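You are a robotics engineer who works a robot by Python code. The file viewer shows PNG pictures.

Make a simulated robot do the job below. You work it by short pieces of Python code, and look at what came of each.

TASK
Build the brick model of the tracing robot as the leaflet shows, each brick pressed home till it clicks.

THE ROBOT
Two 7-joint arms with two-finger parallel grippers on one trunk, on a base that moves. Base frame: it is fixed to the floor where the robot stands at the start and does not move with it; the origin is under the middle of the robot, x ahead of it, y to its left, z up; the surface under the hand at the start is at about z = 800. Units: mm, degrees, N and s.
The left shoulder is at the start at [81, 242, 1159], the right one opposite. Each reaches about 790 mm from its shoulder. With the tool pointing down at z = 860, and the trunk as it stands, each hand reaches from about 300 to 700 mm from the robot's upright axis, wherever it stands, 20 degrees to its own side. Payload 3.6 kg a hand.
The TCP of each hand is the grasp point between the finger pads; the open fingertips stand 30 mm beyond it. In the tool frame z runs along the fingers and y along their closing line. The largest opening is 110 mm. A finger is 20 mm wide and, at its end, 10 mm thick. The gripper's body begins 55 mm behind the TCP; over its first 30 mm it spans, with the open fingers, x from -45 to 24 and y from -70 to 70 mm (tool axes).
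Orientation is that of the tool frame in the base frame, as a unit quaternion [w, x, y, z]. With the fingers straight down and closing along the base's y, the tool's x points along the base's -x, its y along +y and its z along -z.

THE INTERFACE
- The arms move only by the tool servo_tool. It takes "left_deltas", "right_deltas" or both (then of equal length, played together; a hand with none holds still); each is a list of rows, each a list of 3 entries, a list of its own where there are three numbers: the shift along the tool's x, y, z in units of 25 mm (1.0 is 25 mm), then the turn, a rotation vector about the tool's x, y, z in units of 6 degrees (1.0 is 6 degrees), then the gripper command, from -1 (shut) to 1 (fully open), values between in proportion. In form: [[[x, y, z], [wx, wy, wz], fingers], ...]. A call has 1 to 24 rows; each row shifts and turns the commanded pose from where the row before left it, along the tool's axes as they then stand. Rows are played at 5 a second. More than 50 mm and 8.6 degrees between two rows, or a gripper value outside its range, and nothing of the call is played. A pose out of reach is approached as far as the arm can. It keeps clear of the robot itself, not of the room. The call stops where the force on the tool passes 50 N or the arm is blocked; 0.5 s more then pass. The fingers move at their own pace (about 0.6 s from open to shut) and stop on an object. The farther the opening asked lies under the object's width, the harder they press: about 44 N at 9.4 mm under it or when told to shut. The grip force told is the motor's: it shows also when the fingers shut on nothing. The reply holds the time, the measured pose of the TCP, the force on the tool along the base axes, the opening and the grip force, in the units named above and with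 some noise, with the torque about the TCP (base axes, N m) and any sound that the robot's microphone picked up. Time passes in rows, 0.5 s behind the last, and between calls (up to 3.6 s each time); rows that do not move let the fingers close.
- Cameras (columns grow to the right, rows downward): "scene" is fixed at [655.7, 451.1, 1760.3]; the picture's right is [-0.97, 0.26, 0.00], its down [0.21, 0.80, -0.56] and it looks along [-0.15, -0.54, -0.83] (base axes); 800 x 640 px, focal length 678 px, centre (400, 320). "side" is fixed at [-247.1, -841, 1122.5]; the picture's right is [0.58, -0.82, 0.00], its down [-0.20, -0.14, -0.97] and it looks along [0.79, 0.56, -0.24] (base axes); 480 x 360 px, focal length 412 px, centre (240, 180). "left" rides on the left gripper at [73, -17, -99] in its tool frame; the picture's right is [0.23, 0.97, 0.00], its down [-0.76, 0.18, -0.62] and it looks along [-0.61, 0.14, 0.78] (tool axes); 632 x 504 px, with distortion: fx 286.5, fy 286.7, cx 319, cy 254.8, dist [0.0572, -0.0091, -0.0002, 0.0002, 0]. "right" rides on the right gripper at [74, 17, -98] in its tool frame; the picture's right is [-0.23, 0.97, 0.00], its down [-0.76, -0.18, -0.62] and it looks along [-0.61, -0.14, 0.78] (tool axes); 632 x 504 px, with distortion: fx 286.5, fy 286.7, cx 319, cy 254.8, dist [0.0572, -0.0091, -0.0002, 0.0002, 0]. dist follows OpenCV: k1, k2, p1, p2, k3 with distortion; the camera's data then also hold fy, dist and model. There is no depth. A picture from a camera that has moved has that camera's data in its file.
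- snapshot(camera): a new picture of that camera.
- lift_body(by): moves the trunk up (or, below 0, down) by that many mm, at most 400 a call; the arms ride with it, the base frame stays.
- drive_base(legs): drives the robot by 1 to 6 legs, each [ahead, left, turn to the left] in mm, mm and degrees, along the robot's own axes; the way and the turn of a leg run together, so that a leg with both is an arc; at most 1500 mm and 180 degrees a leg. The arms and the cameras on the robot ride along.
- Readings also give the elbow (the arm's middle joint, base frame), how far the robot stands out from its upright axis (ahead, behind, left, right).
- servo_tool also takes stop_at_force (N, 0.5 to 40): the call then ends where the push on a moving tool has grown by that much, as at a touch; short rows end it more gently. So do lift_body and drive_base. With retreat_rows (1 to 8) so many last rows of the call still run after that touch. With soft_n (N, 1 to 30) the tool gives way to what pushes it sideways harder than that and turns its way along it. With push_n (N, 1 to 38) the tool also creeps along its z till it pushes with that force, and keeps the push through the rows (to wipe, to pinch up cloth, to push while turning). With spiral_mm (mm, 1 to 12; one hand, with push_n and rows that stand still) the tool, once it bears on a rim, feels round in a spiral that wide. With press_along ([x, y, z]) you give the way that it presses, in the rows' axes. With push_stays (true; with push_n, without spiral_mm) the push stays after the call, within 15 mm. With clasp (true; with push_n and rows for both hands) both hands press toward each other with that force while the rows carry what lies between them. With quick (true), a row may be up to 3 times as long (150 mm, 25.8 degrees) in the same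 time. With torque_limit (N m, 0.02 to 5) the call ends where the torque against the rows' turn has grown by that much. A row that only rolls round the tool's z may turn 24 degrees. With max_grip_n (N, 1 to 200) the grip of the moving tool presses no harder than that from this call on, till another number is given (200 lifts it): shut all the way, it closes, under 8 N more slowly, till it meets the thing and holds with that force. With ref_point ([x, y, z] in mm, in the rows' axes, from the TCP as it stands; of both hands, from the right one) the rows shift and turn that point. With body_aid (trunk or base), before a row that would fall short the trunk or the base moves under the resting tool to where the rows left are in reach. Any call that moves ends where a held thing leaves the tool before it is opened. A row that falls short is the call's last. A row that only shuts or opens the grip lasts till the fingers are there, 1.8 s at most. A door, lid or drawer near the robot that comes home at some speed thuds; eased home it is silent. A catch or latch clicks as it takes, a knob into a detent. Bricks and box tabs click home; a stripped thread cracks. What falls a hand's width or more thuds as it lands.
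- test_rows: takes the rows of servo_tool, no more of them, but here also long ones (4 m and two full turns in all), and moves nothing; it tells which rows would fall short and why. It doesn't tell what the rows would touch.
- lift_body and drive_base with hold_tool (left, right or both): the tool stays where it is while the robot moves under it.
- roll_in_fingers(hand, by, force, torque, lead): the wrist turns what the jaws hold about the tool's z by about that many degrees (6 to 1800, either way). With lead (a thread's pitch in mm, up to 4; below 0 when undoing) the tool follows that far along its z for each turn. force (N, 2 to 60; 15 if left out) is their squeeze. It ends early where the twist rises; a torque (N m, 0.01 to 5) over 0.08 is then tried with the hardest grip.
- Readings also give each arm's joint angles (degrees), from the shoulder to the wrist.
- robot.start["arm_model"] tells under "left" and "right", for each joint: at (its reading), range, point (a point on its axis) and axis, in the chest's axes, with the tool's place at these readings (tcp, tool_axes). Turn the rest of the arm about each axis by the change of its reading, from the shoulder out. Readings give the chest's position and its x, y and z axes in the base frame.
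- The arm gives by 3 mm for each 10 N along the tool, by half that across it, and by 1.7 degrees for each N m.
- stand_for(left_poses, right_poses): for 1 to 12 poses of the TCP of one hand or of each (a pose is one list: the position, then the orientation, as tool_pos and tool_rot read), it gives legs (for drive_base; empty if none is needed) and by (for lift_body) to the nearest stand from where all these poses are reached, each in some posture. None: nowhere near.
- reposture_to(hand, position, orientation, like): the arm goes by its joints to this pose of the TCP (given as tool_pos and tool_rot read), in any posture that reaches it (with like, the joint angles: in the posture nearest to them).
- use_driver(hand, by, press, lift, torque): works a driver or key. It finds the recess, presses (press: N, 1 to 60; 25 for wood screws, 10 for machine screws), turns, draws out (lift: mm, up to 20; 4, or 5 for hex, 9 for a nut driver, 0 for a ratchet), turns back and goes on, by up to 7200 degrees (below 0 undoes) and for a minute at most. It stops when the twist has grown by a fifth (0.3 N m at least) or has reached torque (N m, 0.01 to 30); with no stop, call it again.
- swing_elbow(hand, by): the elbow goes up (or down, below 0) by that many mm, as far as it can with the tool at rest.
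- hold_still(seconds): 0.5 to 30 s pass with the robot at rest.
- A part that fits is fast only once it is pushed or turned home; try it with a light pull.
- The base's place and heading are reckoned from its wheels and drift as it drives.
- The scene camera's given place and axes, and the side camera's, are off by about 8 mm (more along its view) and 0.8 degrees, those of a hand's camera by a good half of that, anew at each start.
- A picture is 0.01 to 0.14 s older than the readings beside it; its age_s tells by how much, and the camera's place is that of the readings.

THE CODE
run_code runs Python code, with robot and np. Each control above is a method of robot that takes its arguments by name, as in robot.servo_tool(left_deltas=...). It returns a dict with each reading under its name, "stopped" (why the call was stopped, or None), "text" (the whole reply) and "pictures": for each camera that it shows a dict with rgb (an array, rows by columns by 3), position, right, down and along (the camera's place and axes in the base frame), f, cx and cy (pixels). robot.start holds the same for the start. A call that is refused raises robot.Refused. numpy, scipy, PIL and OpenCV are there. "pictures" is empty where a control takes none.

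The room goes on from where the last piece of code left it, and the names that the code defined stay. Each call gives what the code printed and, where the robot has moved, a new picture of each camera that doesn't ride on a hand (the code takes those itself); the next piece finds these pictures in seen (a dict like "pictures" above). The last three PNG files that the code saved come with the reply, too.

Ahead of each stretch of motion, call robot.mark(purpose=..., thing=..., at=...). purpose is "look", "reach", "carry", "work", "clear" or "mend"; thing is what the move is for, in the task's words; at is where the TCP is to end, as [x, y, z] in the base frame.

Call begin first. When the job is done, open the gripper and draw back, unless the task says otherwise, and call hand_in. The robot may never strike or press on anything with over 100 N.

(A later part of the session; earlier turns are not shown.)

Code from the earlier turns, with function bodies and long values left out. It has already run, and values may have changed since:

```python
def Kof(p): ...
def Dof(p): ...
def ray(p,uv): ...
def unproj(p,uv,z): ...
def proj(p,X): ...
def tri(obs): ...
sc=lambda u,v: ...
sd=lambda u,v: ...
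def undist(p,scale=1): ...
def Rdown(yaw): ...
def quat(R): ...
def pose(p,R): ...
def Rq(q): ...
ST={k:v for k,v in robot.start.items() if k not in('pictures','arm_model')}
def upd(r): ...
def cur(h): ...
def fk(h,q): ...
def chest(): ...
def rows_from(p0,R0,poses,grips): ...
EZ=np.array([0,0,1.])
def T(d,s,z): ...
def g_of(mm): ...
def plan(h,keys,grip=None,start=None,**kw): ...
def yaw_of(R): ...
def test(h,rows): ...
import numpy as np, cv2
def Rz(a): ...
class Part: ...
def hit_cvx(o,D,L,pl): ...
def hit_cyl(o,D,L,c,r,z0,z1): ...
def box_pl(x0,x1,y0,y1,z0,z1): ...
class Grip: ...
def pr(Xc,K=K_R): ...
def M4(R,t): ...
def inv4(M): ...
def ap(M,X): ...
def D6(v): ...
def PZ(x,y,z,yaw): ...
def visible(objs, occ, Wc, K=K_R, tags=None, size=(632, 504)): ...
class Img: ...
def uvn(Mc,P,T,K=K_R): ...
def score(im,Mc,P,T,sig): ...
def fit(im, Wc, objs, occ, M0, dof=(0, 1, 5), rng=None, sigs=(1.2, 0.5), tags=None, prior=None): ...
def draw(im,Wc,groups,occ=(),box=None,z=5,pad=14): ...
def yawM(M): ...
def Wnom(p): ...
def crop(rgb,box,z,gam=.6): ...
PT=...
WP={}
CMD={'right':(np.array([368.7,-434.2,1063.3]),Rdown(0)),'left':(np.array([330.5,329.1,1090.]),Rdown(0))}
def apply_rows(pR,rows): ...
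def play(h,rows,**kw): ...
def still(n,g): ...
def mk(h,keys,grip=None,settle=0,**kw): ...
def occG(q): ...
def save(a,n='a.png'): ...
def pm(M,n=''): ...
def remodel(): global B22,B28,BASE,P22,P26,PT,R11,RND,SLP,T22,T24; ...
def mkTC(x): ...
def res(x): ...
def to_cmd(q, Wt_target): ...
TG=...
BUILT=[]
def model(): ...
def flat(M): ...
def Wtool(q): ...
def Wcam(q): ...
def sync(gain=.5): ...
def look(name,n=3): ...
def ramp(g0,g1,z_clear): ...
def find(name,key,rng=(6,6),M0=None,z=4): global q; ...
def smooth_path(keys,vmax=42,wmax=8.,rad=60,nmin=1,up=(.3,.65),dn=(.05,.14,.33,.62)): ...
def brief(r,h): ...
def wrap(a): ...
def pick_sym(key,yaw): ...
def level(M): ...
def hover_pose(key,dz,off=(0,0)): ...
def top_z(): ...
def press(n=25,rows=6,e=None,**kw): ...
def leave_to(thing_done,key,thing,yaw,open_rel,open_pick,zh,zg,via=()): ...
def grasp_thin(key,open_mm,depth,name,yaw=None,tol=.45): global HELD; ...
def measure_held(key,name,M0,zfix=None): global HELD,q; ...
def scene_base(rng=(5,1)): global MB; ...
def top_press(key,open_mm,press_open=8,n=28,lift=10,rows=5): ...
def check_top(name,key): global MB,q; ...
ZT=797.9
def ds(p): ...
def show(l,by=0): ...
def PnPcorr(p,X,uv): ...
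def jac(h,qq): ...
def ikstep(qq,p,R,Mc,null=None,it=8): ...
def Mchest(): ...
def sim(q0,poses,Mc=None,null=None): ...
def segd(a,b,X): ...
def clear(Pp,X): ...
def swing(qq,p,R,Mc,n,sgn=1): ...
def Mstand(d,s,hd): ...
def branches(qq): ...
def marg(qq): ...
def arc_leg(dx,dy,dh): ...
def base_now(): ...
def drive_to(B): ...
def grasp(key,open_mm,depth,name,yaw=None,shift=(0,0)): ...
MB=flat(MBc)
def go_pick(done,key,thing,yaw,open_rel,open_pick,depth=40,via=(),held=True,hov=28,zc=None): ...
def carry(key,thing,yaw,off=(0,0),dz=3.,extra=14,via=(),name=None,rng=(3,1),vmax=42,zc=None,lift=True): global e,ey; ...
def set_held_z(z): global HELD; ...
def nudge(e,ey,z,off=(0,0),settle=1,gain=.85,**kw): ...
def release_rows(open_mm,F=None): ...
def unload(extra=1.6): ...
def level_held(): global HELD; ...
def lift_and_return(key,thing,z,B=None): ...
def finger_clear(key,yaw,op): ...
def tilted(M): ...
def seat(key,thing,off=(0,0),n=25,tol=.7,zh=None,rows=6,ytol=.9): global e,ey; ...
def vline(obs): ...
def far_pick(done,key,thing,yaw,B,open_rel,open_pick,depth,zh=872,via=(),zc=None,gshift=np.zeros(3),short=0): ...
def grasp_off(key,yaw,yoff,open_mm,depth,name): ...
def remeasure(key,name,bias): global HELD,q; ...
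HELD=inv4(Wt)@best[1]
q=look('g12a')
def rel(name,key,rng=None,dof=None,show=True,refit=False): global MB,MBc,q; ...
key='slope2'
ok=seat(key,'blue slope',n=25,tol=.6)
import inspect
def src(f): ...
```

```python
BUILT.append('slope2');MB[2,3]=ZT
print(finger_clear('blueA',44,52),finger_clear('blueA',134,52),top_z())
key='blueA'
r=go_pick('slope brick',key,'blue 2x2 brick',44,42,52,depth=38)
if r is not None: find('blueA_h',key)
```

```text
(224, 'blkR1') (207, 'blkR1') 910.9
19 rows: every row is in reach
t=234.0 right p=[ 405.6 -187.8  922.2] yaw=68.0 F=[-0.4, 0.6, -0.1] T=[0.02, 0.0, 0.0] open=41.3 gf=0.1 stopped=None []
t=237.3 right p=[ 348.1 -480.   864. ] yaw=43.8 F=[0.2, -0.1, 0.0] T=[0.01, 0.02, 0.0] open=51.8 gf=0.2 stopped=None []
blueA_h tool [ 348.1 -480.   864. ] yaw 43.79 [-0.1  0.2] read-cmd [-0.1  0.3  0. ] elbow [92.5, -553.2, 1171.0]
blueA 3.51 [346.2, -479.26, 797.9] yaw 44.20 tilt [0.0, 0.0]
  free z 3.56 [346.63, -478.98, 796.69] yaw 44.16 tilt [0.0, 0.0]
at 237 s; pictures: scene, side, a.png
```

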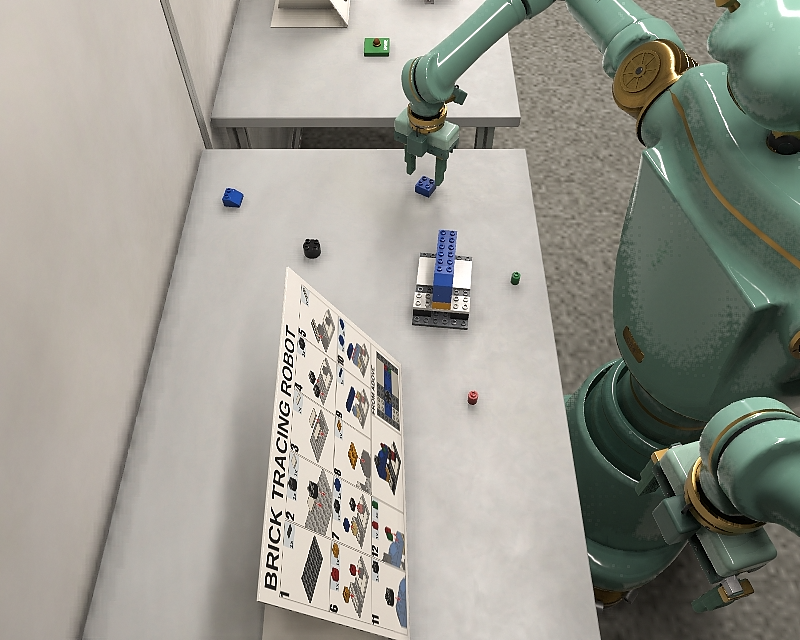

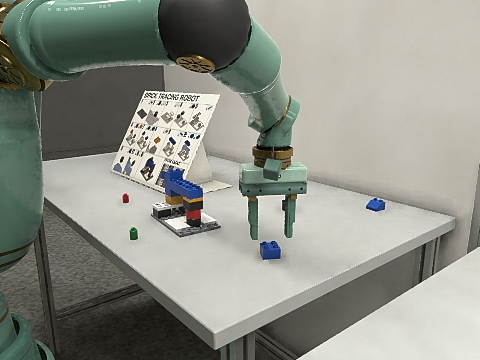

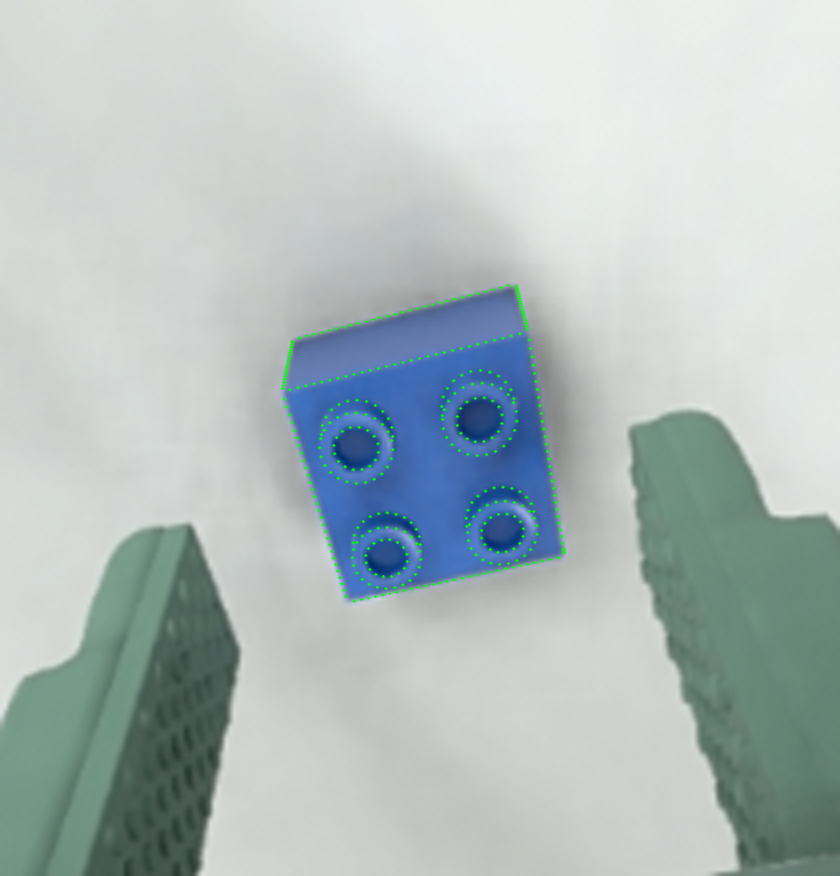

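```python
grasp(key,46,38,'blueA_g');pm(HELD,'HELD')
```

```text
t=239.4 right p=[ 348.5 -481.6  836.2] yaw=44.3 F=[-0.8, -0.8, 0.3] T=[0.0, 0.02, -0.01] open=30.5 gf=43.9 stopped=None []
blueA_g tool [ 348.5 -481.6  836.2] yaw 44.25 [-0.2  0.2] read-cmd [ 2.3 -2.3  0.3] elbow [100.7, -550.3, 1157.2]
HELD z fixed 3.33 [-0.11, -0.29, 38.32] yaw -179.66 tilt [0.01, 0.32]
HELD z free 3.34 [0.15, -0.2, 37.83] yaw -179.68 tilt [0.01, 0.32]
HELD [0.15, -0.2, 37.83] yaw -179.68 tilt [0.01, 0.32]
at 239 s; pictures: scene, side, a.png
```

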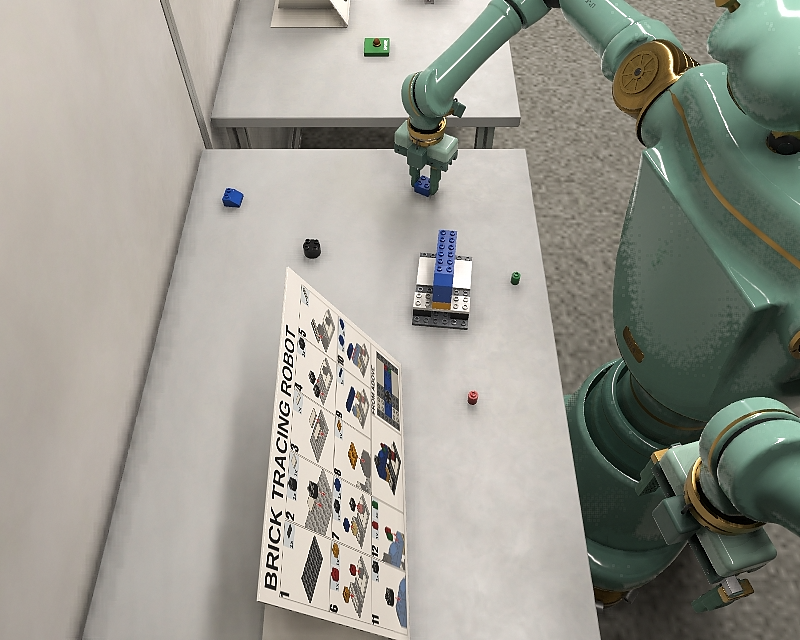

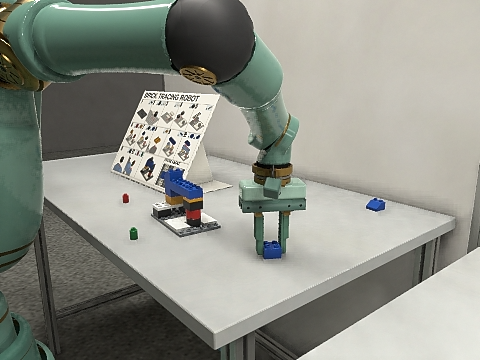

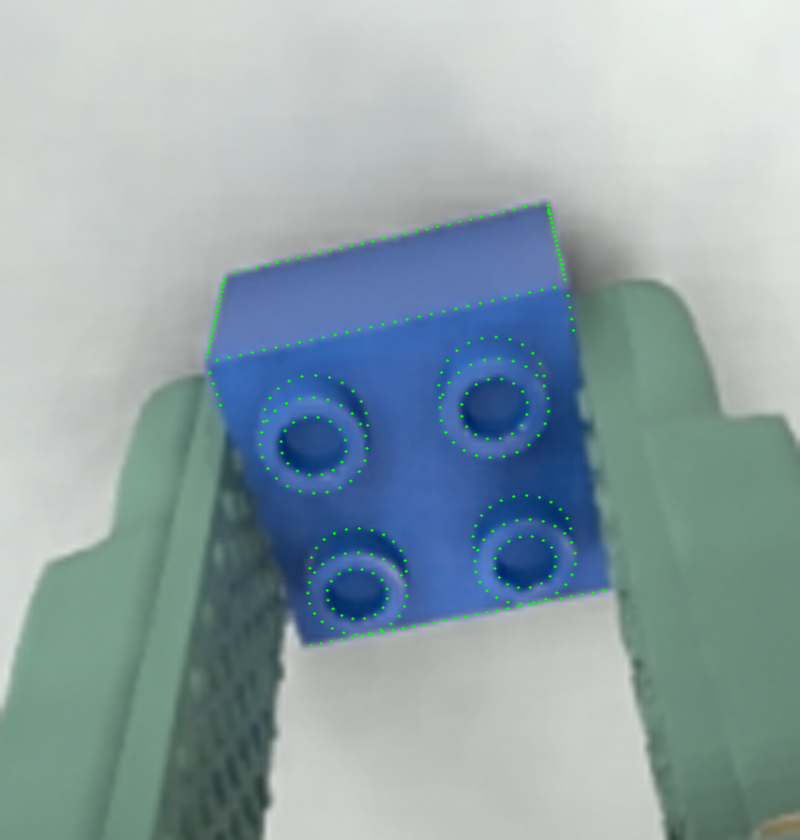

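```python
set_held_z(HELD[2,3]-.4);level_held();sync(.6)
r=carry(key,'blue 2x2 brick',69,off=(0,-4),dz=3)
```

```text
[ 391.7 -218.5  932.1] 68.8 15 rows: every row is in reach
t=242.6 right p=[ 391.1 -220.1  930.4] yaw=68.9 F=[-0.6, -0.4, -0.4] T=[-0.01, 0.01, 0.0] open=30.5 gf=43.8 stopped=None []
p_blueA tool [ 391.1 -220.1  930.4] yaw 68.88 [0.1 0.2] read-cmd [-0.3 -0.8 -0.9] elbow [264.1, -473.2, 1055.7]
   base [ 388.7 -230.3  797.2] -21.70 [-0.11, 0.09] sc 3.71 3.71 | held off [-1.08, -5.96, 6.23] yaw 0.26 (6d-4d [-0.02, 0.05, -0.01] )
   held moved 3.20 [-0.01, 0.14, 0.0] yaw 0.12 tilt [0.0, 0.0]
at 243 s; pictures: scene, side, a.png
```

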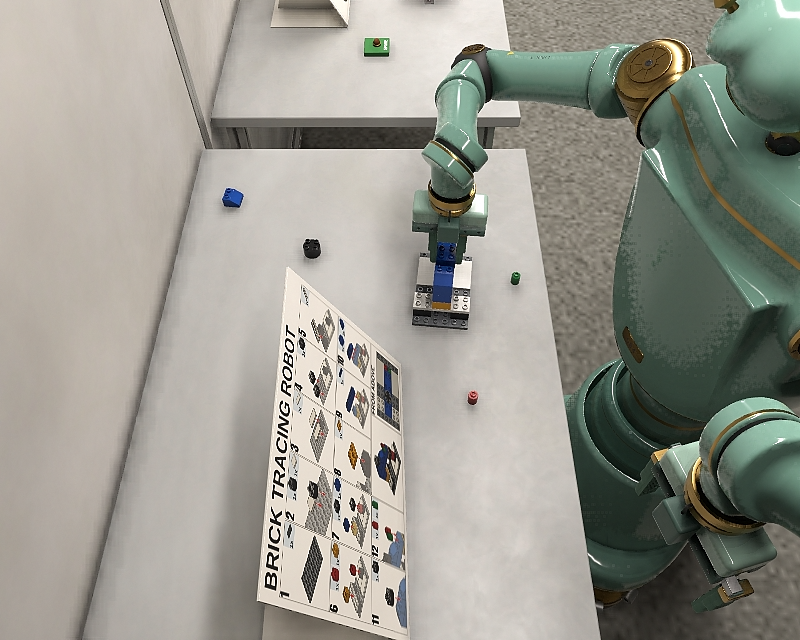

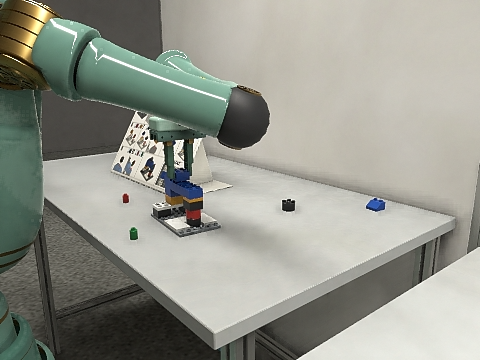

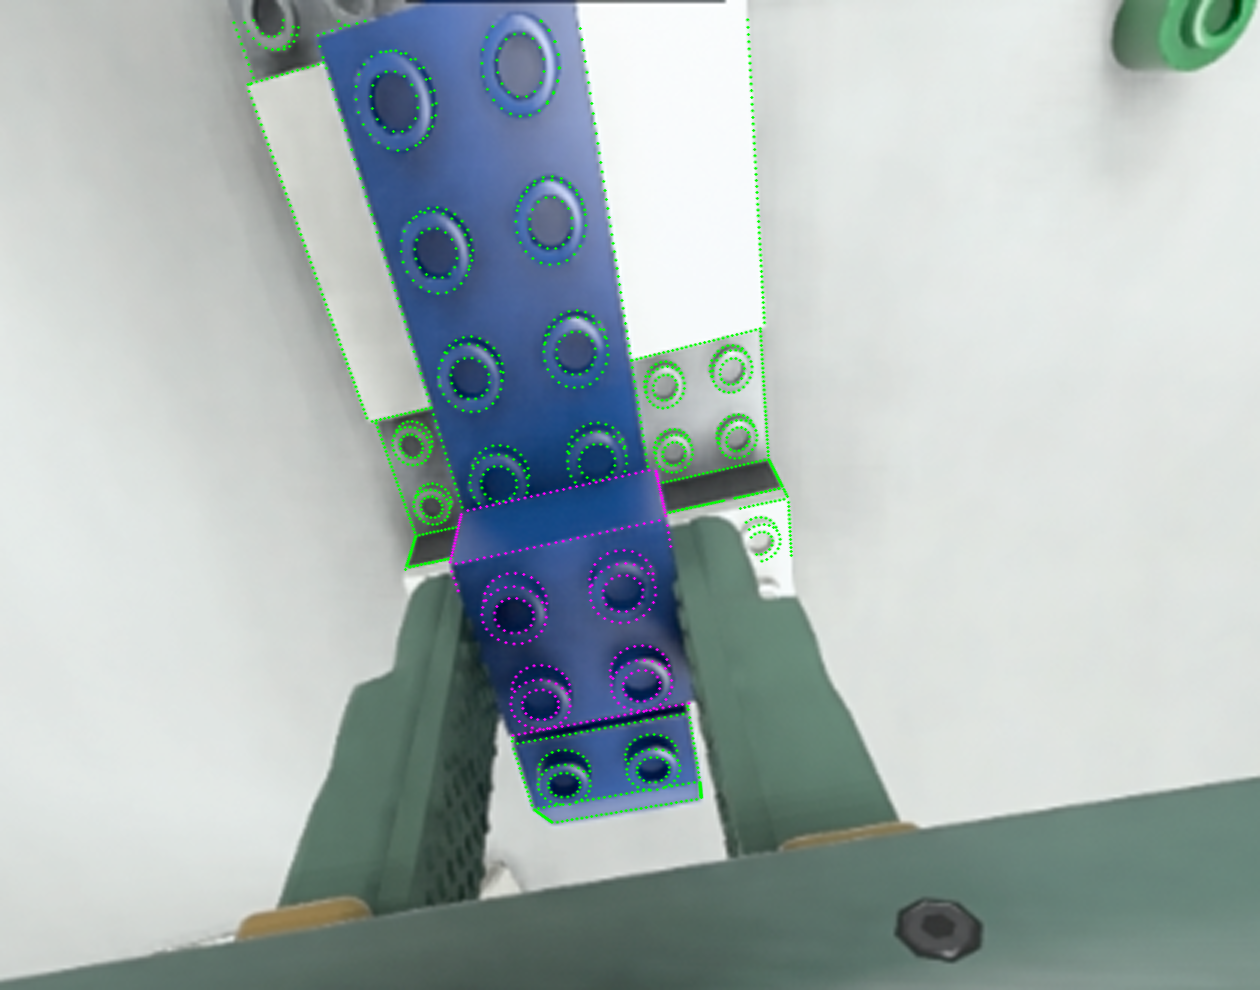

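```python
ok=seat(key,'blue 2x2 brick',off=(0,-.3),n=25);print(ok)
```

```text
t=243.4 right p=[ 392.9 -214.5  931.1] yaw=68.7 F=[-0.1, -0.3, 0.1] T=[-0.02, 0.01, 0.01] open=30.5 gf=43.9 stopped=None []
n_blueA tool [ 392.9 -214.5  931.1] yaw 68.76 [0.1 0.3] read-cmd [-1.1  0.7 -0.2] elbow [267.8, -468.6, 1054.7]
   base [ 388.6 -230.1  798.1] -21.76 [-0.11, 0.06] sc 3.66 3.67 | held off [-1.4, -0.23, 6.09] yaw 0.20 (6d-4d [-0.03, 0.17, -0.16] )
t=243.9 right p=[ 395.3 -215.1  930.9] yaw=68.7 F=[-0.3, 0.1, -0.4] T=[-0.03, -0.01, 0.0] open=30.5 gf=44.1 stopped=None []
n_blueA tool [ 395.3 -215.1  930.9] yaw 68.82 [0.1 0.2] read-cmd [ 0.5  0.5 -0.4] elbow [270.5, -468.8, 1055.6]
   base [ 389.7 -230.7  798.4] -21.70 [-0.16, 0.09] sc 3.64 3.65 | held off [-0.09, 0.24, 5.57] yaw 0.21 (6d-4d [0.01, 0.14, -0.16] )
t=245.3 right p=[ 394.4 -214.   923.8] yaw=68.8 F=[-2.0, -3.2, 25.4] T=[0.0, 0.22, -0.01] open=30.5 gf=44.3 stopped=None ['heard: click']
s_blueA tool [ 394.4 -214.   923.8] yaw 68.81 [ 0.1 -0.1] read-cmd [0. 0. 0.] elbow [266.6, -465.1, 1048.9]
   base [ 388.5 -229.7  797.3] -21.43 [-0.14, 0.06] sc 3.63 3.63 | held off [0.21, 0.27, -0.44] yaw -0.06 (6d-4d [0.03, 0.19, -0.23] )
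   held moved 3.06 [-0.2, 0.14, -0.0] yaw 0.37 tilt [0.0, 0.0]
True
at 245 s; pictures: scene, side, a.png
```

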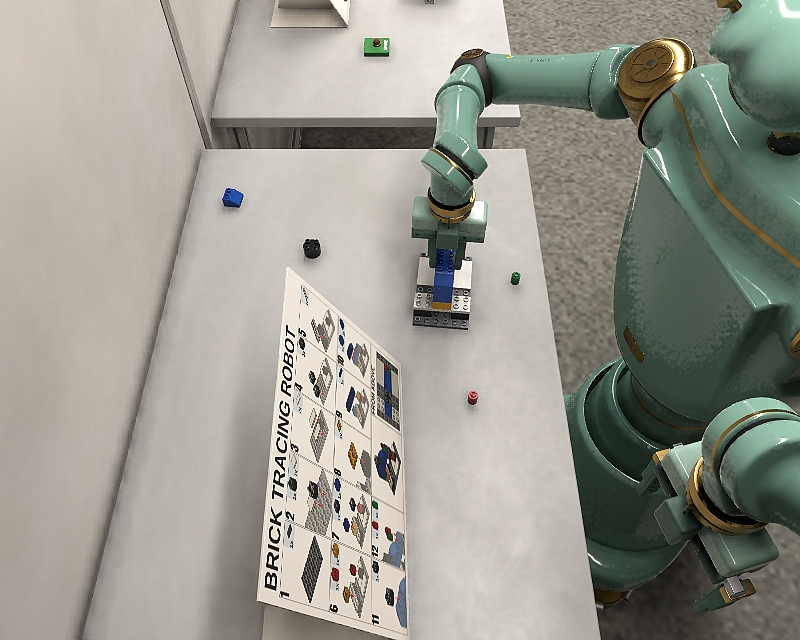

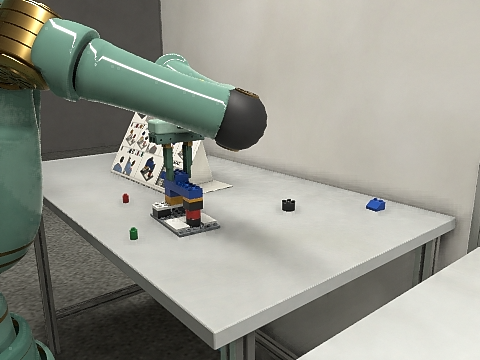

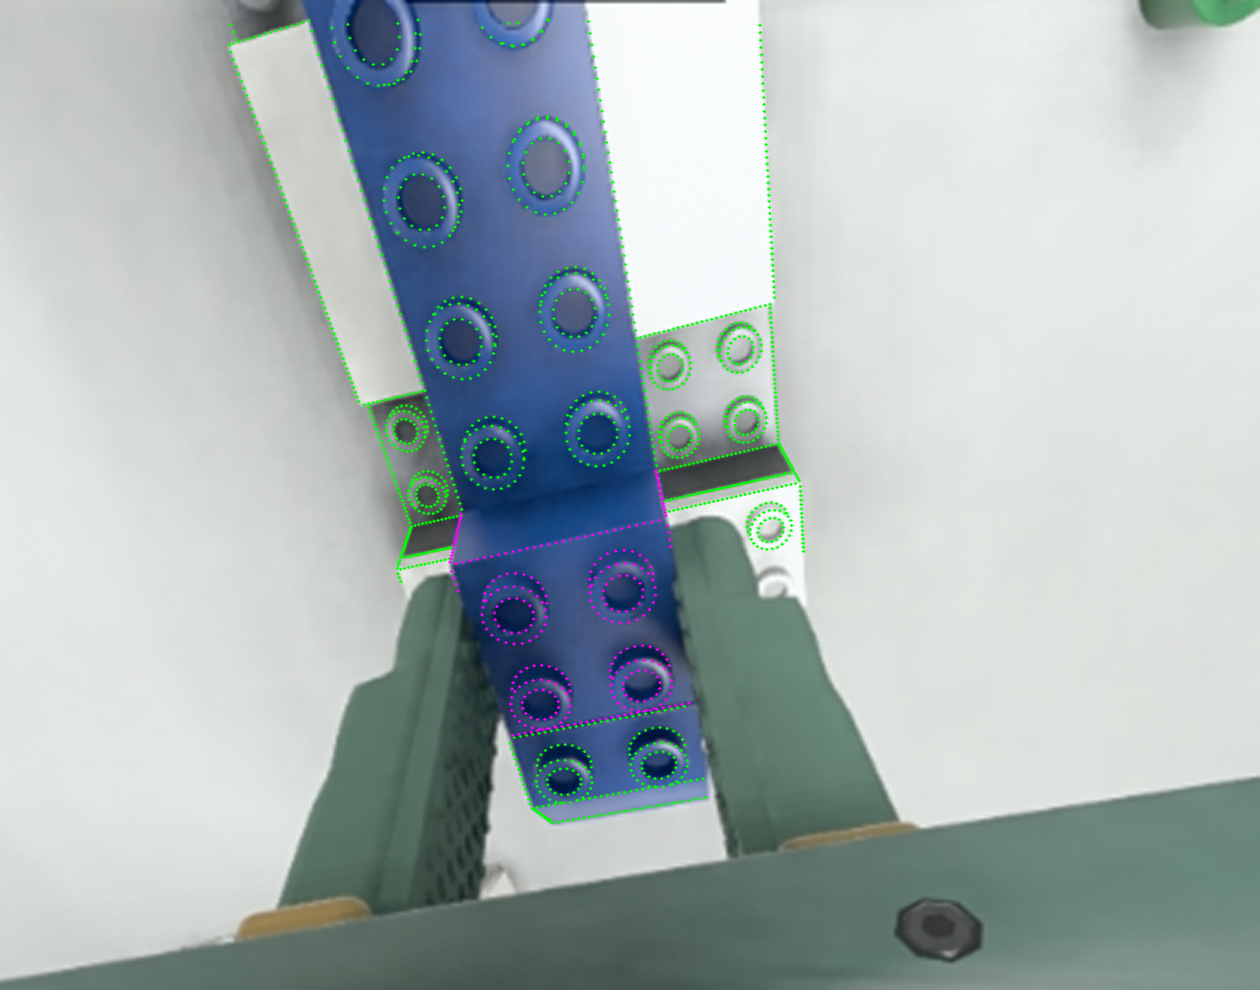

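```python
BUILT.append('blueA');MB[2,3]=ZT
print(ST['robot x, y, heading'],ST['chest position'],ST['right_joint angles'],ST['stands out'],ST['trunk travel left (down, up)'])
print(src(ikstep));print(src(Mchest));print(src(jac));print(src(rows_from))
def tst(B,poses):
    D=base_now()@inv4(B);keys=[(ap(D,np.array(p,float)),Rdown(y+yawM(D))) for p,y in poses]
    return robot.test_rows(right_deltas=rows_from(*CMD['right'],keys,[0]*len(keys)))['text']
for d,s,h in [(72,-130,25),(72,-130,30),(72,-160,20),(72,-200,15),(72,-230,10),(72,-260,0)]:
    B=Mstand(d,s,h);S_=ap(B,np.array([81,-242,0.]))
    print((d,s,h),np.round(B[:2,3]),round(np.linalg.norm(S_[:2]-WP['slope'][:2,3])),tst(B,[((720,-553,880),-20),((720,-553,836),-20)]))
```

```text
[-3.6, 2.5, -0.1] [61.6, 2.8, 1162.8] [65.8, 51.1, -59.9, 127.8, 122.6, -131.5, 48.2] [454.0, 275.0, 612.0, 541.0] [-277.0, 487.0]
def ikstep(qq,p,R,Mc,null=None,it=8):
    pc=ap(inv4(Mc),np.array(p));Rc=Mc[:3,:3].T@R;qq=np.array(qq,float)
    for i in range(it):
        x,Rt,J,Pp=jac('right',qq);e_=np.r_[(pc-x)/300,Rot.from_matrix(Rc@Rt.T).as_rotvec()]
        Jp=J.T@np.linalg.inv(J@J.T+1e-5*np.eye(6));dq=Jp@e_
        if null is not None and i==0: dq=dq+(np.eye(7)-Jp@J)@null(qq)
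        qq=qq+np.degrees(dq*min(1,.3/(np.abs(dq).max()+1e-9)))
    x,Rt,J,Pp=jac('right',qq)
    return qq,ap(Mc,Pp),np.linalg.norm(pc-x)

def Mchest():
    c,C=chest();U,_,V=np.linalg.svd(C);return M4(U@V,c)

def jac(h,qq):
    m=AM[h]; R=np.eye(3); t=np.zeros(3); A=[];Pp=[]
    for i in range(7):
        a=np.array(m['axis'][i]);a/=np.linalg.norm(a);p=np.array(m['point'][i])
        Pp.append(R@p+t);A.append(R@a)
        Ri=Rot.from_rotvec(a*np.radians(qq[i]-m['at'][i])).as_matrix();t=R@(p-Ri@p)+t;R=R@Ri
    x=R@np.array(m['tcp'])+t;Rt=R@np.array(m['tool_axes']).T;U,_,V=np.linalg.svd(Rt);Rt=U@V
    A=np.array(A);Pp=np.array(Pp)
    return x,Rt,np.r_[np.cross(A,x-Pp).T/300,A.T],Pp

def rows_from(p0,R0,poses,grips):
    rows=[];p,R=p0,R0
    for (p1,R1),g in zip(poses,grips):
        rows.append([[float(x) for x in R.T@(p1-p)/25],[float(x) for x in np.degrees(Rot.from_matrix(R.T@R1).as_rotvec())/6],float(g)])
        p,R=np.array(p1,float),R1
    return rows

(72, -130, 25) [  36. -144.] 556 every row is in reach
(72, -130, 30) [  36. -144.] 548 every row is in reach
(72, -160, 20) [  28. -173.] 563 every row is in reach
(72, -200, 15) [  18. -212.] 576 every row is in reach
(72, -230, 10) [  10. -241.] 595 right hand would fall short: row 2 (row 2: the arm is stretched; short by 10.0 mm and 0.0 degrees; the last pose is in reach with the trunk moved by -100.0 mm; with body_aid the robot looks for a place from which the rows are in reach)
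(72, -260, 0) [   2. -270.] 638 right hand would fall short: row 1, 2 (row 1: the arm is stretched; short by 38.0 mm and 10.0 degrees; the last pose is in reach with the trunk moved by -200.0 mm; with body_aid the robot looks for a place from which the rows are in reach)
at 245 s; pictures: scene, side
```

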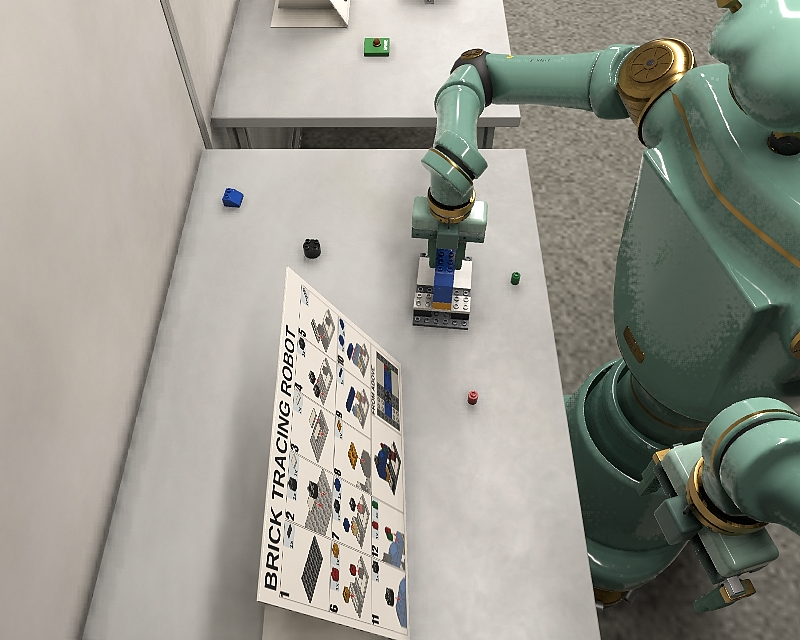

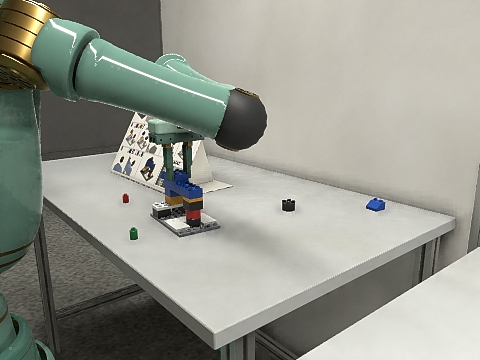

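```python
key='slope';Bf=Mstand(72,-160,20)
r=far_pick('blue 2x2 brick',key,'blue slope brick',-20,Bf,42,56,37,zh=868)
if r is not None and not r['stopped']: find('slope_h',key,rng=(14,8))
```

```text
[ 515.9 -592.1  868. ] 20 rows: every row is in reach
every row is in reach
t=246.2 right p=[ 393.9 -214.9  925.4] yaw=69.0 F=[-0.1, -0.2, 0.0] T=[-0.01, -0.01, 0.0] open=42.2 gf=0.0 stopped=None []
t=250.1 right p=[ 516.3 -592.5  868.8] yaw=-40.4 F=[-0.3, 0.6, -1.0] T=[0.02, 0.03, -0.02] open=56.1 gf=0.1 stopped=None []
t=252.2 right p=[ 722.4 -558.   869.4] yaw=-20.4 F=[-0.5, 0.4, -0.3] T=[0.02, 0.0, -0.02] open=56.1 gf=0.0 stopped=None []
base [34.2, -176.6, 20.1] [  79. -162.] elbow [434.7, -559.7, 1081.1]
slope_h tool [ 722.4 -558.   869.4] yaw -20.36 [-0.2  0.1] read-cmd [0. 0. 0.] elbow [434.7, -559.7, 1081.1]
slope 3.43 [720.45, -558.41, 797.9] yaw 157.77 tilt [0.0, 0.0]
  free z 3.49 [720.92, -558.74, 796.49] yaw 157.82 tilt [0.0, 0.0]
at 252 s; pictures: scene, side, a.png
```

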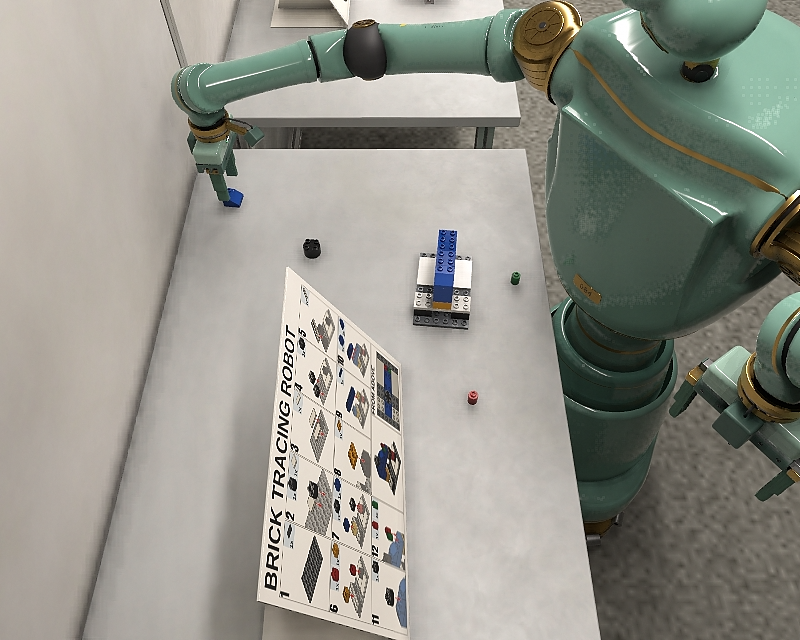

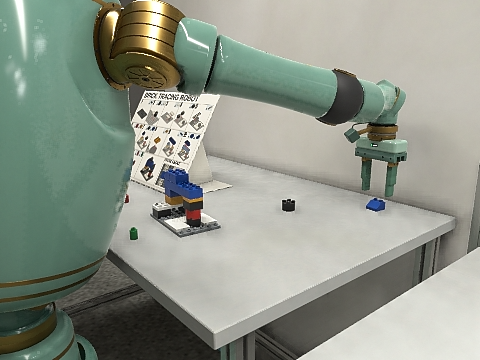

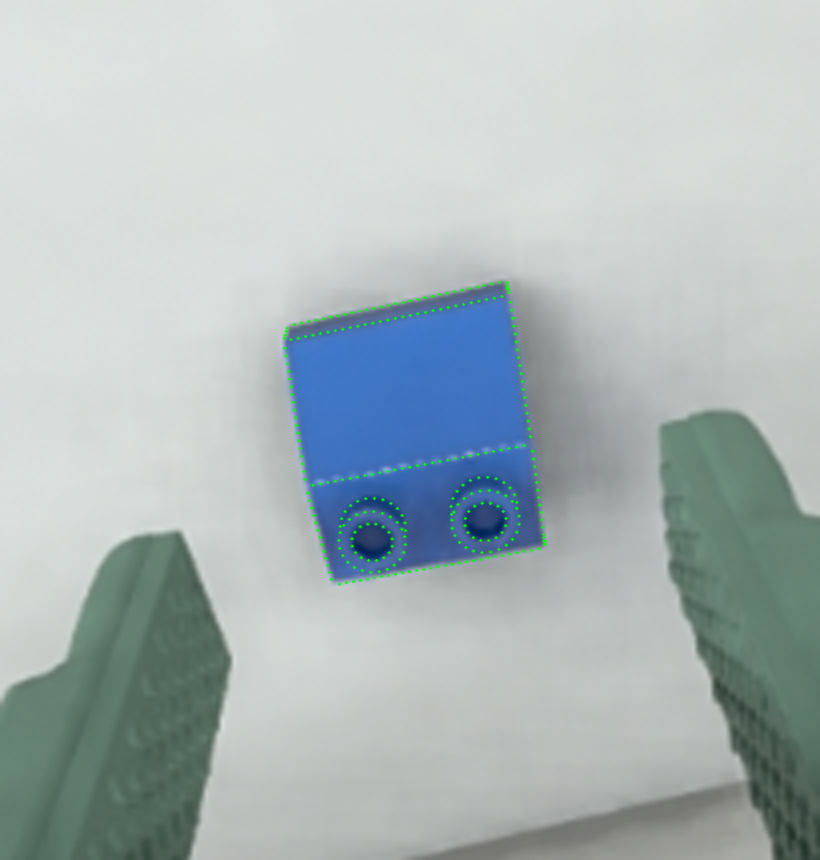

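```python
grasp(key,46,36,'slope_g',yaw=yawM(WP[key])-180);pm(HELD,'HELD')
```

```text
t=254.6 right p=[ 721.3 -558.1  835.7] yaw=-22.3 F=[-0.5, -0.7, 1.8] T=[0.0, 0.05, 0.01] open=30.3 gf=43.7 stopped=None []
slope_g tool [ 721.3 -558.1  835.7] yaw -22.27 [ 0.  -0.1] read-cmd [0.9 0.3 1.8] elbow [436.5, -553.8, 1066.0]
HELD z fixed 3.51 [-0.75, -0.17, 37.8] yaw -0.07 tilt [-0.06, -0.07]
HELD z free 3.51 [-0.6, -0.14, 37.54] yaw -0.07 tilt [-0.06, -0.07]
HELD [-0.6, -0.14, 37.54] yaw -0.07 tilt [-0.06, -0.07]
at 255 s; pictures: scene, side, a.png
```

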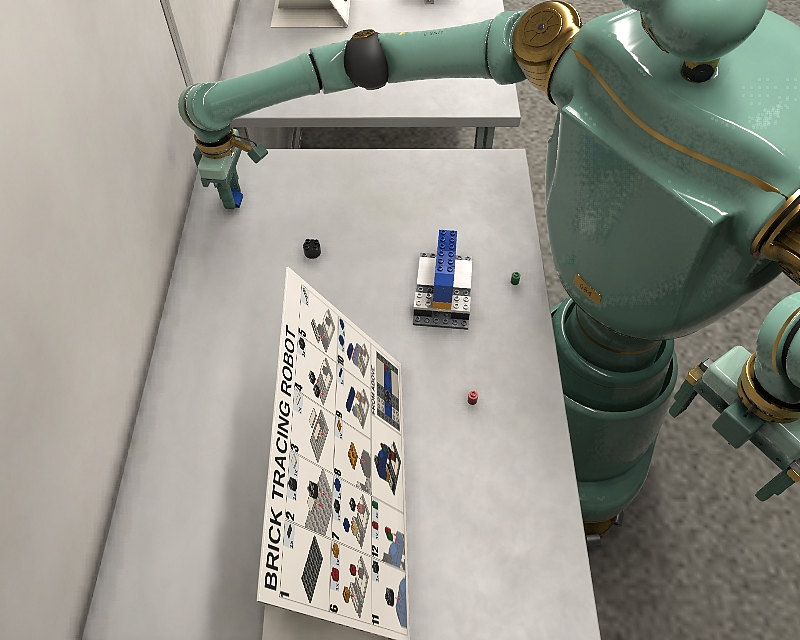

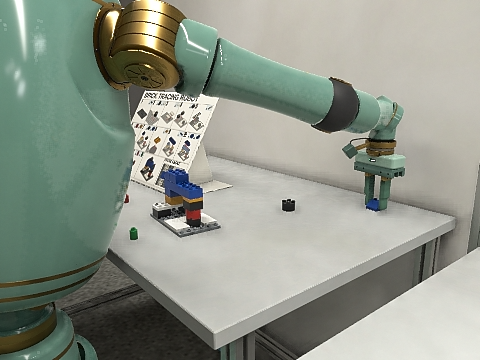

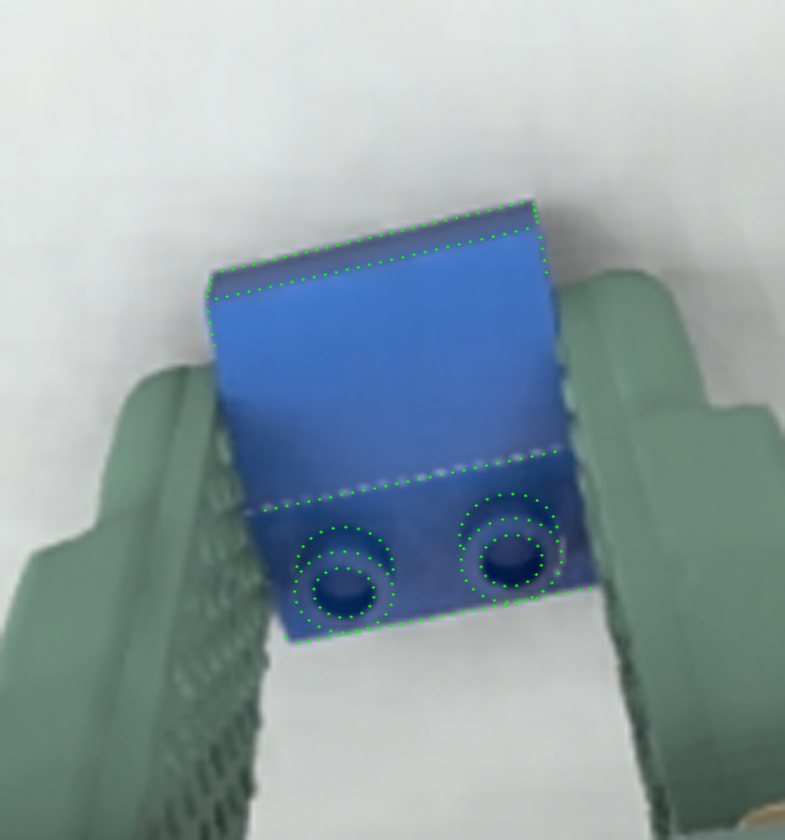

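```python
set_held_z(HELD[2,3]-.2);level_held()
def Pw(k,z): return tuple((MB@TG[k])[:3,3]+EZ*z)
def seq(yr,yrp,yg,ygp):
    return [((560,-450,960),20),(Pw('slope',70),69),(Pw('slope',37),69),((597,-382,900),66),((597,-382,837),66),(Pw('blkR1',70),69),(Pw('blkR1',38),69),
     ((420,-110,990),(69+yr)/2),((412,-8,900),yr),((412,-8,838),yr),((412,-8,960),yr),(Pw('red1',70),yrp),(Pw('red1',40),yrp),((300,-260,960),(yrp+yg)/2),((261,-217,900),yg),((261,-217,838),yg),((261,-217,930),yg),(Pw('green',70),ygp),(Pw('green',40),ygp)]
for B in [(-20,-128,0),(-30,-110,0),(-10,-100,-8),(-40,-140,5)]:
    Bm=PZ(B[0],B[1],0,B[2])
    for c in [(69,69,159,159),(129,159,159,159),(69,69,-21,-21),(69,69,69,-21)]:
        print(B,c,tst(Bm,seq(*c))[:330])
```

```text
(-20, -128, 0) (69, 69, 159, 159) every row is in reach
(-20, -128, 0) (129, 159, 159, 159) every row is in reach
(-20, -128, 0) (69, 69, -21, -21) right hand would fall short: row 15, 16, 17 (row 15: the arm would meet the robot's body; short by 27.0 mm and 15.0 degrees; another posture of the arm reaches the last pose; with body_aid the robot looks for a place from which the rows are in reach)
(-20, -128, 0) (69, 69, 69, -21) every row is in reach
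(-30, -110, 0) (69, 69, 159, 159) every row is in reach
(-30, -110, 0) (129, 159, 159, 159) every row is in reach
(-30, -110, 0) (69, 69, -21, -21) right hand would fall short: row 17 (row 17: the arm would meet the robot's body; short by 19.0 mm and 0.0 degrees; another posture of the arm reaches the last pose; with body_aid the robot looks for a place from which the rows are in reach)
(-30, -110, 0) (69, 69, 69, -21) every row is in reach
(-10, -100, -8) (69, 69, 159, 159) every row is in reach
(-10, -100, -8) (129, 159, 159, 159) every row is in reach
(-10, -100, -8) (69, 69, -21, -21) right hand would fall short: row 15, 16, 17 (row 15: the arm would meet the robot's body; short by 25.0 mm and 14.0 degrees; another posture of the arm reaches the last pose; with body_aid the robot looks for a place from which the rows are in reach)
(-10, -100, -8) (69, 69, 69, -21) every row is in reach
(-40, -140, 5) (69, 69, 159, 159) every row is in reach
(-40, -140, 5) (129, 159, 159, 159) every row is in reach
(-40, -140, 5) (69, 69, -21, -21) every row is in reach
(-40, -140, 5) (69, 69, 69, -21) every row is in reach
at 255 s; pictures: scene, side
```

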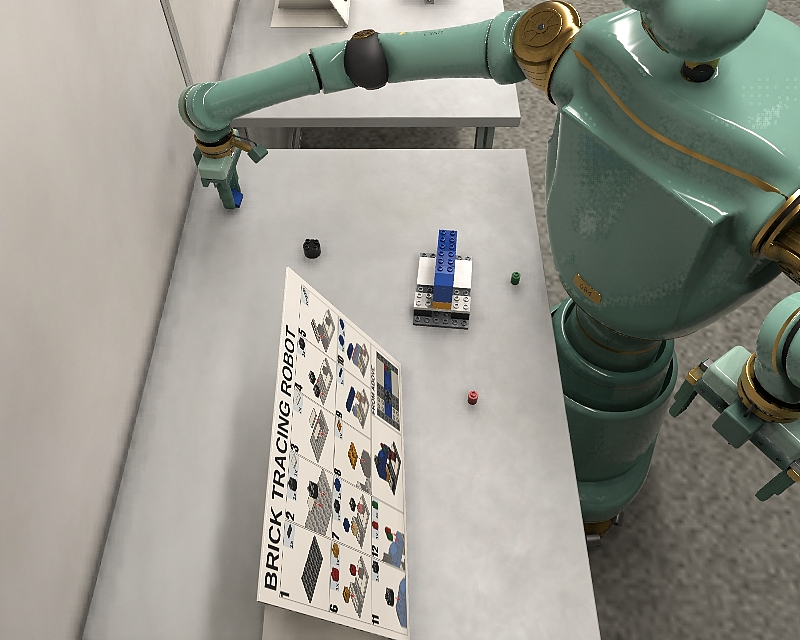

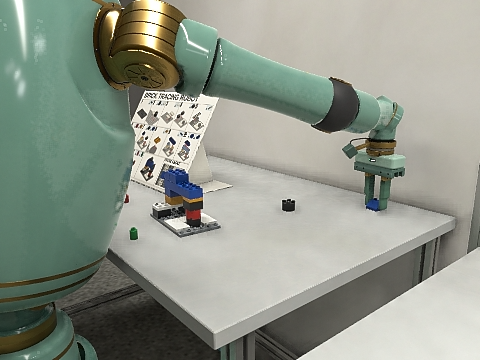

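```python
B2=PZ(-25,-115,0,0)
robot.mark(purpose='carry',thing='blue slope brick',at=[float(x) for x in (MB@TG[key])[:3,3]+EZ*HELD[2,3]])
p0,R0c=CMD['right']
rows=mk('right',[(p0+np.array([-4,2,40.]),R0c),(np.array([575,-345,960.]),Rdown(50))],-1,dn=(.3,.6),rad=25,vmax=42)
t=test('right',rows);print(t)
if 'every row' in t:
    r=play('right',rows)
    if not r['stopped']:
        r=drive_to(B2);H0=HELD.copy();remeasure(key,'slope_r',-.2);pm(H0,'before');pm(HELD,'after')
```

```text
13 rows: every row is in reach
t=257.6 right p=[ 572.9 -344.1  961.2] yaw=49.9 F=[0.3, 0.0, 0.4] T=[-0.01, 0.0, 0.03] open=30.2 gf=43.9 stopped=None []
t=259.4 right p=[ 424.9 -453.1  961.2] yaw=30.1 F=[1.0, -1.0, -0.3] T=[0.02, -0.02, 0.01] open=30.2 gf=44.0 stopped=None []
base [-21.7, -109.3, 0.1] [   7. -111.] elbow [199.4, -625.4, 1097.8]
slope_r tool [ 424.9 -453.1  961.2] yaw 30.12 [-0.2 -0.1] read-cmd [0. 0. 0.] elbow [199.4, -625.4, 1097.8]
6d 3.78 [-0.41, -0.18, 37.57] yaw 0.13 tilt [-0.86, 0.19]
4d 3.75 [-0.49, -0.12, 37.4] yaw 0.00 tilt [-0.0, -0.0]
before [-0.49, -0.12, 37.34] yaw -0.07 tilt [0.0, 0.0]
after [-0.38, -0.1, 37.2] yaw 0.00 tilt [-0.0, -0.0]
at 259 s; pictures: scene, side
```

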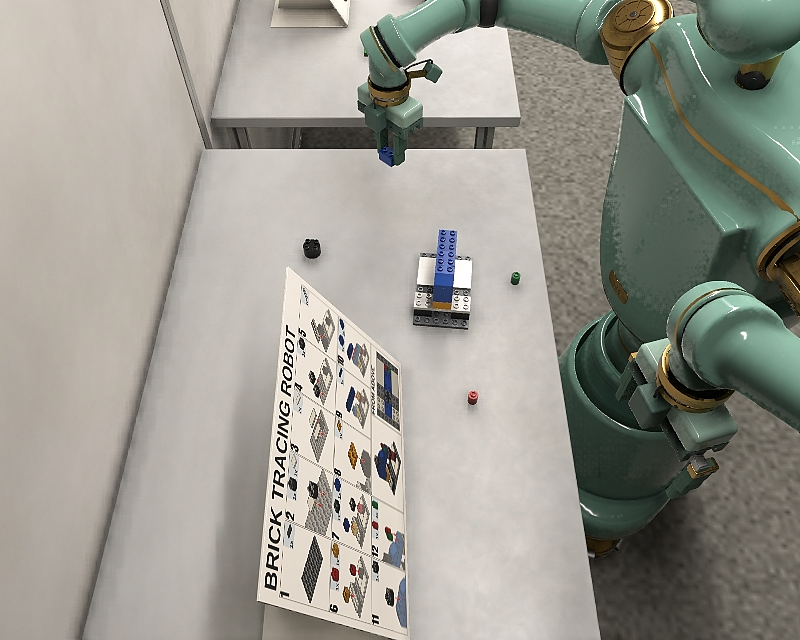

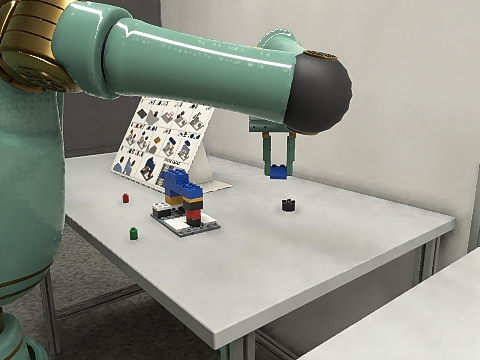

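```python
W=Wcam(q);oc=occG(q)+[(PT[key],Wtool(q)@HELD)]
try:
    M_,s_=fit(q['im'],W,model(),oc,MB,rng=(10,2),dof=(0,1,5));pm(M_,'model %.2f'%s_);pm(MB,'MB')
    save(draw(q['im'],W,[[(p_,M_@m_) for p_,m_ in model()]],oc,box=(0,0,632,504),z=2))
except Exception as ex:
    print(ex);save(q['rgb'].astype(np.uint8))
```

```text
model 3.73 [390.23, -234.19, 797.9] yaw -21.19 tilt [0.0, 0.0]
MB [388.32, -229.62, 797.9] yaw -21.43 tilt [0.0, 0.0]
at 259 s; pictures: a.png
```

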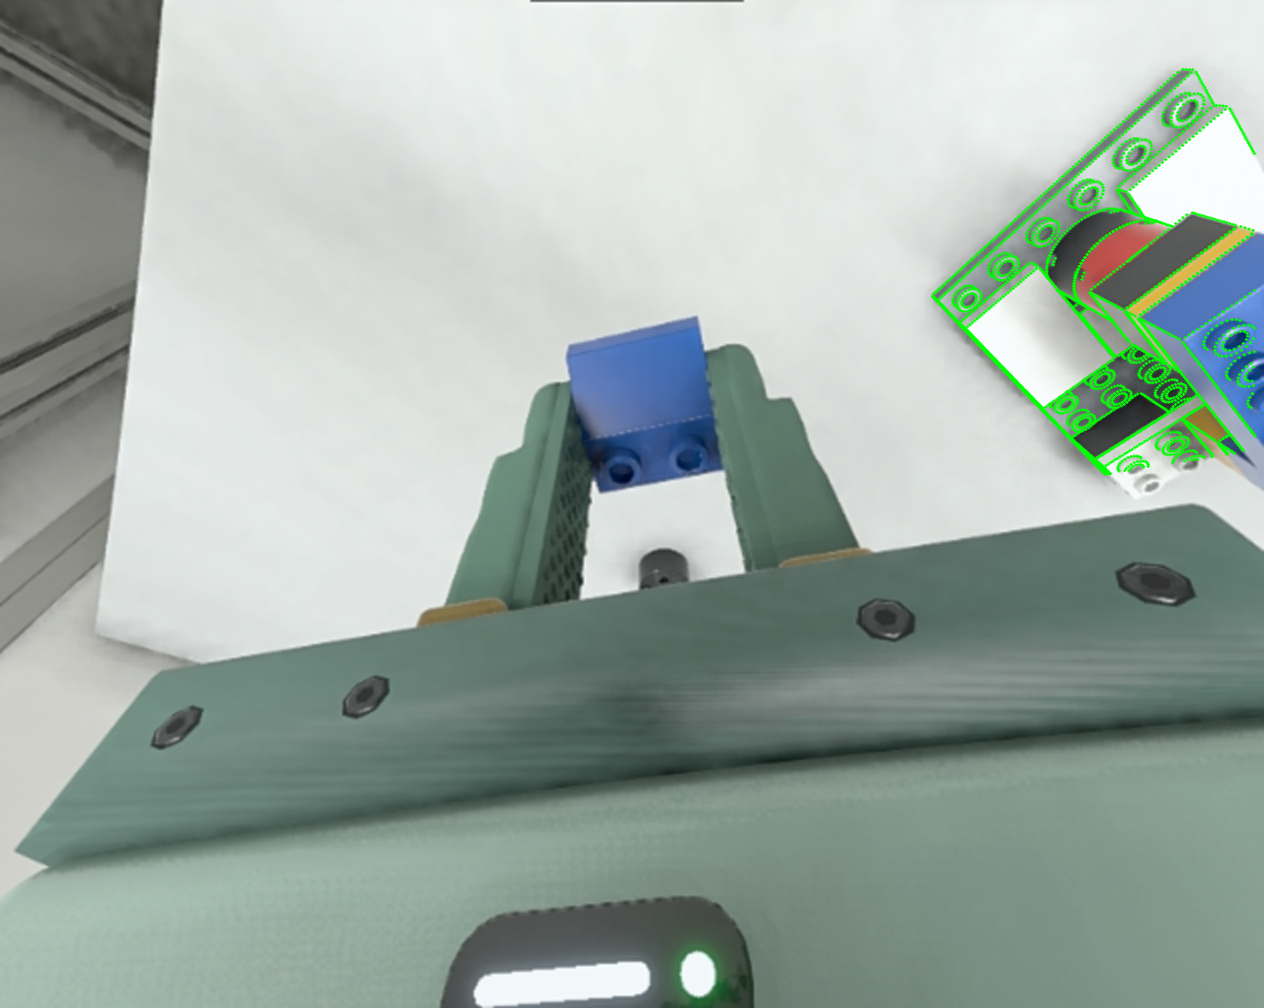

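```python
Dd=M_@inv4(MB);dr=M_[:3,3]-MB[:3,3];MB=M_.copy()
for k in('blkR1','red1','green'): WP[k]=WP[k].copy();WP[k][:2,3]+=dr[:2]*.7
r=carry(key,'blue slope brick',69,off=(0,-5),dz=3.5,lift=False,zc=948,rng=(4,1))
```

```text
[ 382.4 -254.1  932.4] 68.8 11 rows: every row is in reach
t=261.6 right p=[ 381.9 -254.4  931.1] yaw=69.0 F=[-0.2, 0.5, -0.3] T=[-0.01, -0.05, -0.04] open=30.2 gf=42.8 stopped=None []
p_slope tool [ 381.9 -254.4  931.1] yaw 68.96 [-0.2  0.1] read-cmd [-0.3 -0.2 -0.6] elbow [296.5, -523.2, 1051.7]
   base [ 389.3 -233.1  797.6] -21.36 [-0.18, -0.0] sc 3.37 3.40 | held off [1.06, -6.11, 6.84] yaw 0.32 (6d-4d [0.02, 0.16, -0.15] )
   held moved 3.43 [-0.09, -0.13, 0.0] yaw -0.35 tilt [-0.0, 0.0]
at 262 s; pictures: scene, side, a.png
```

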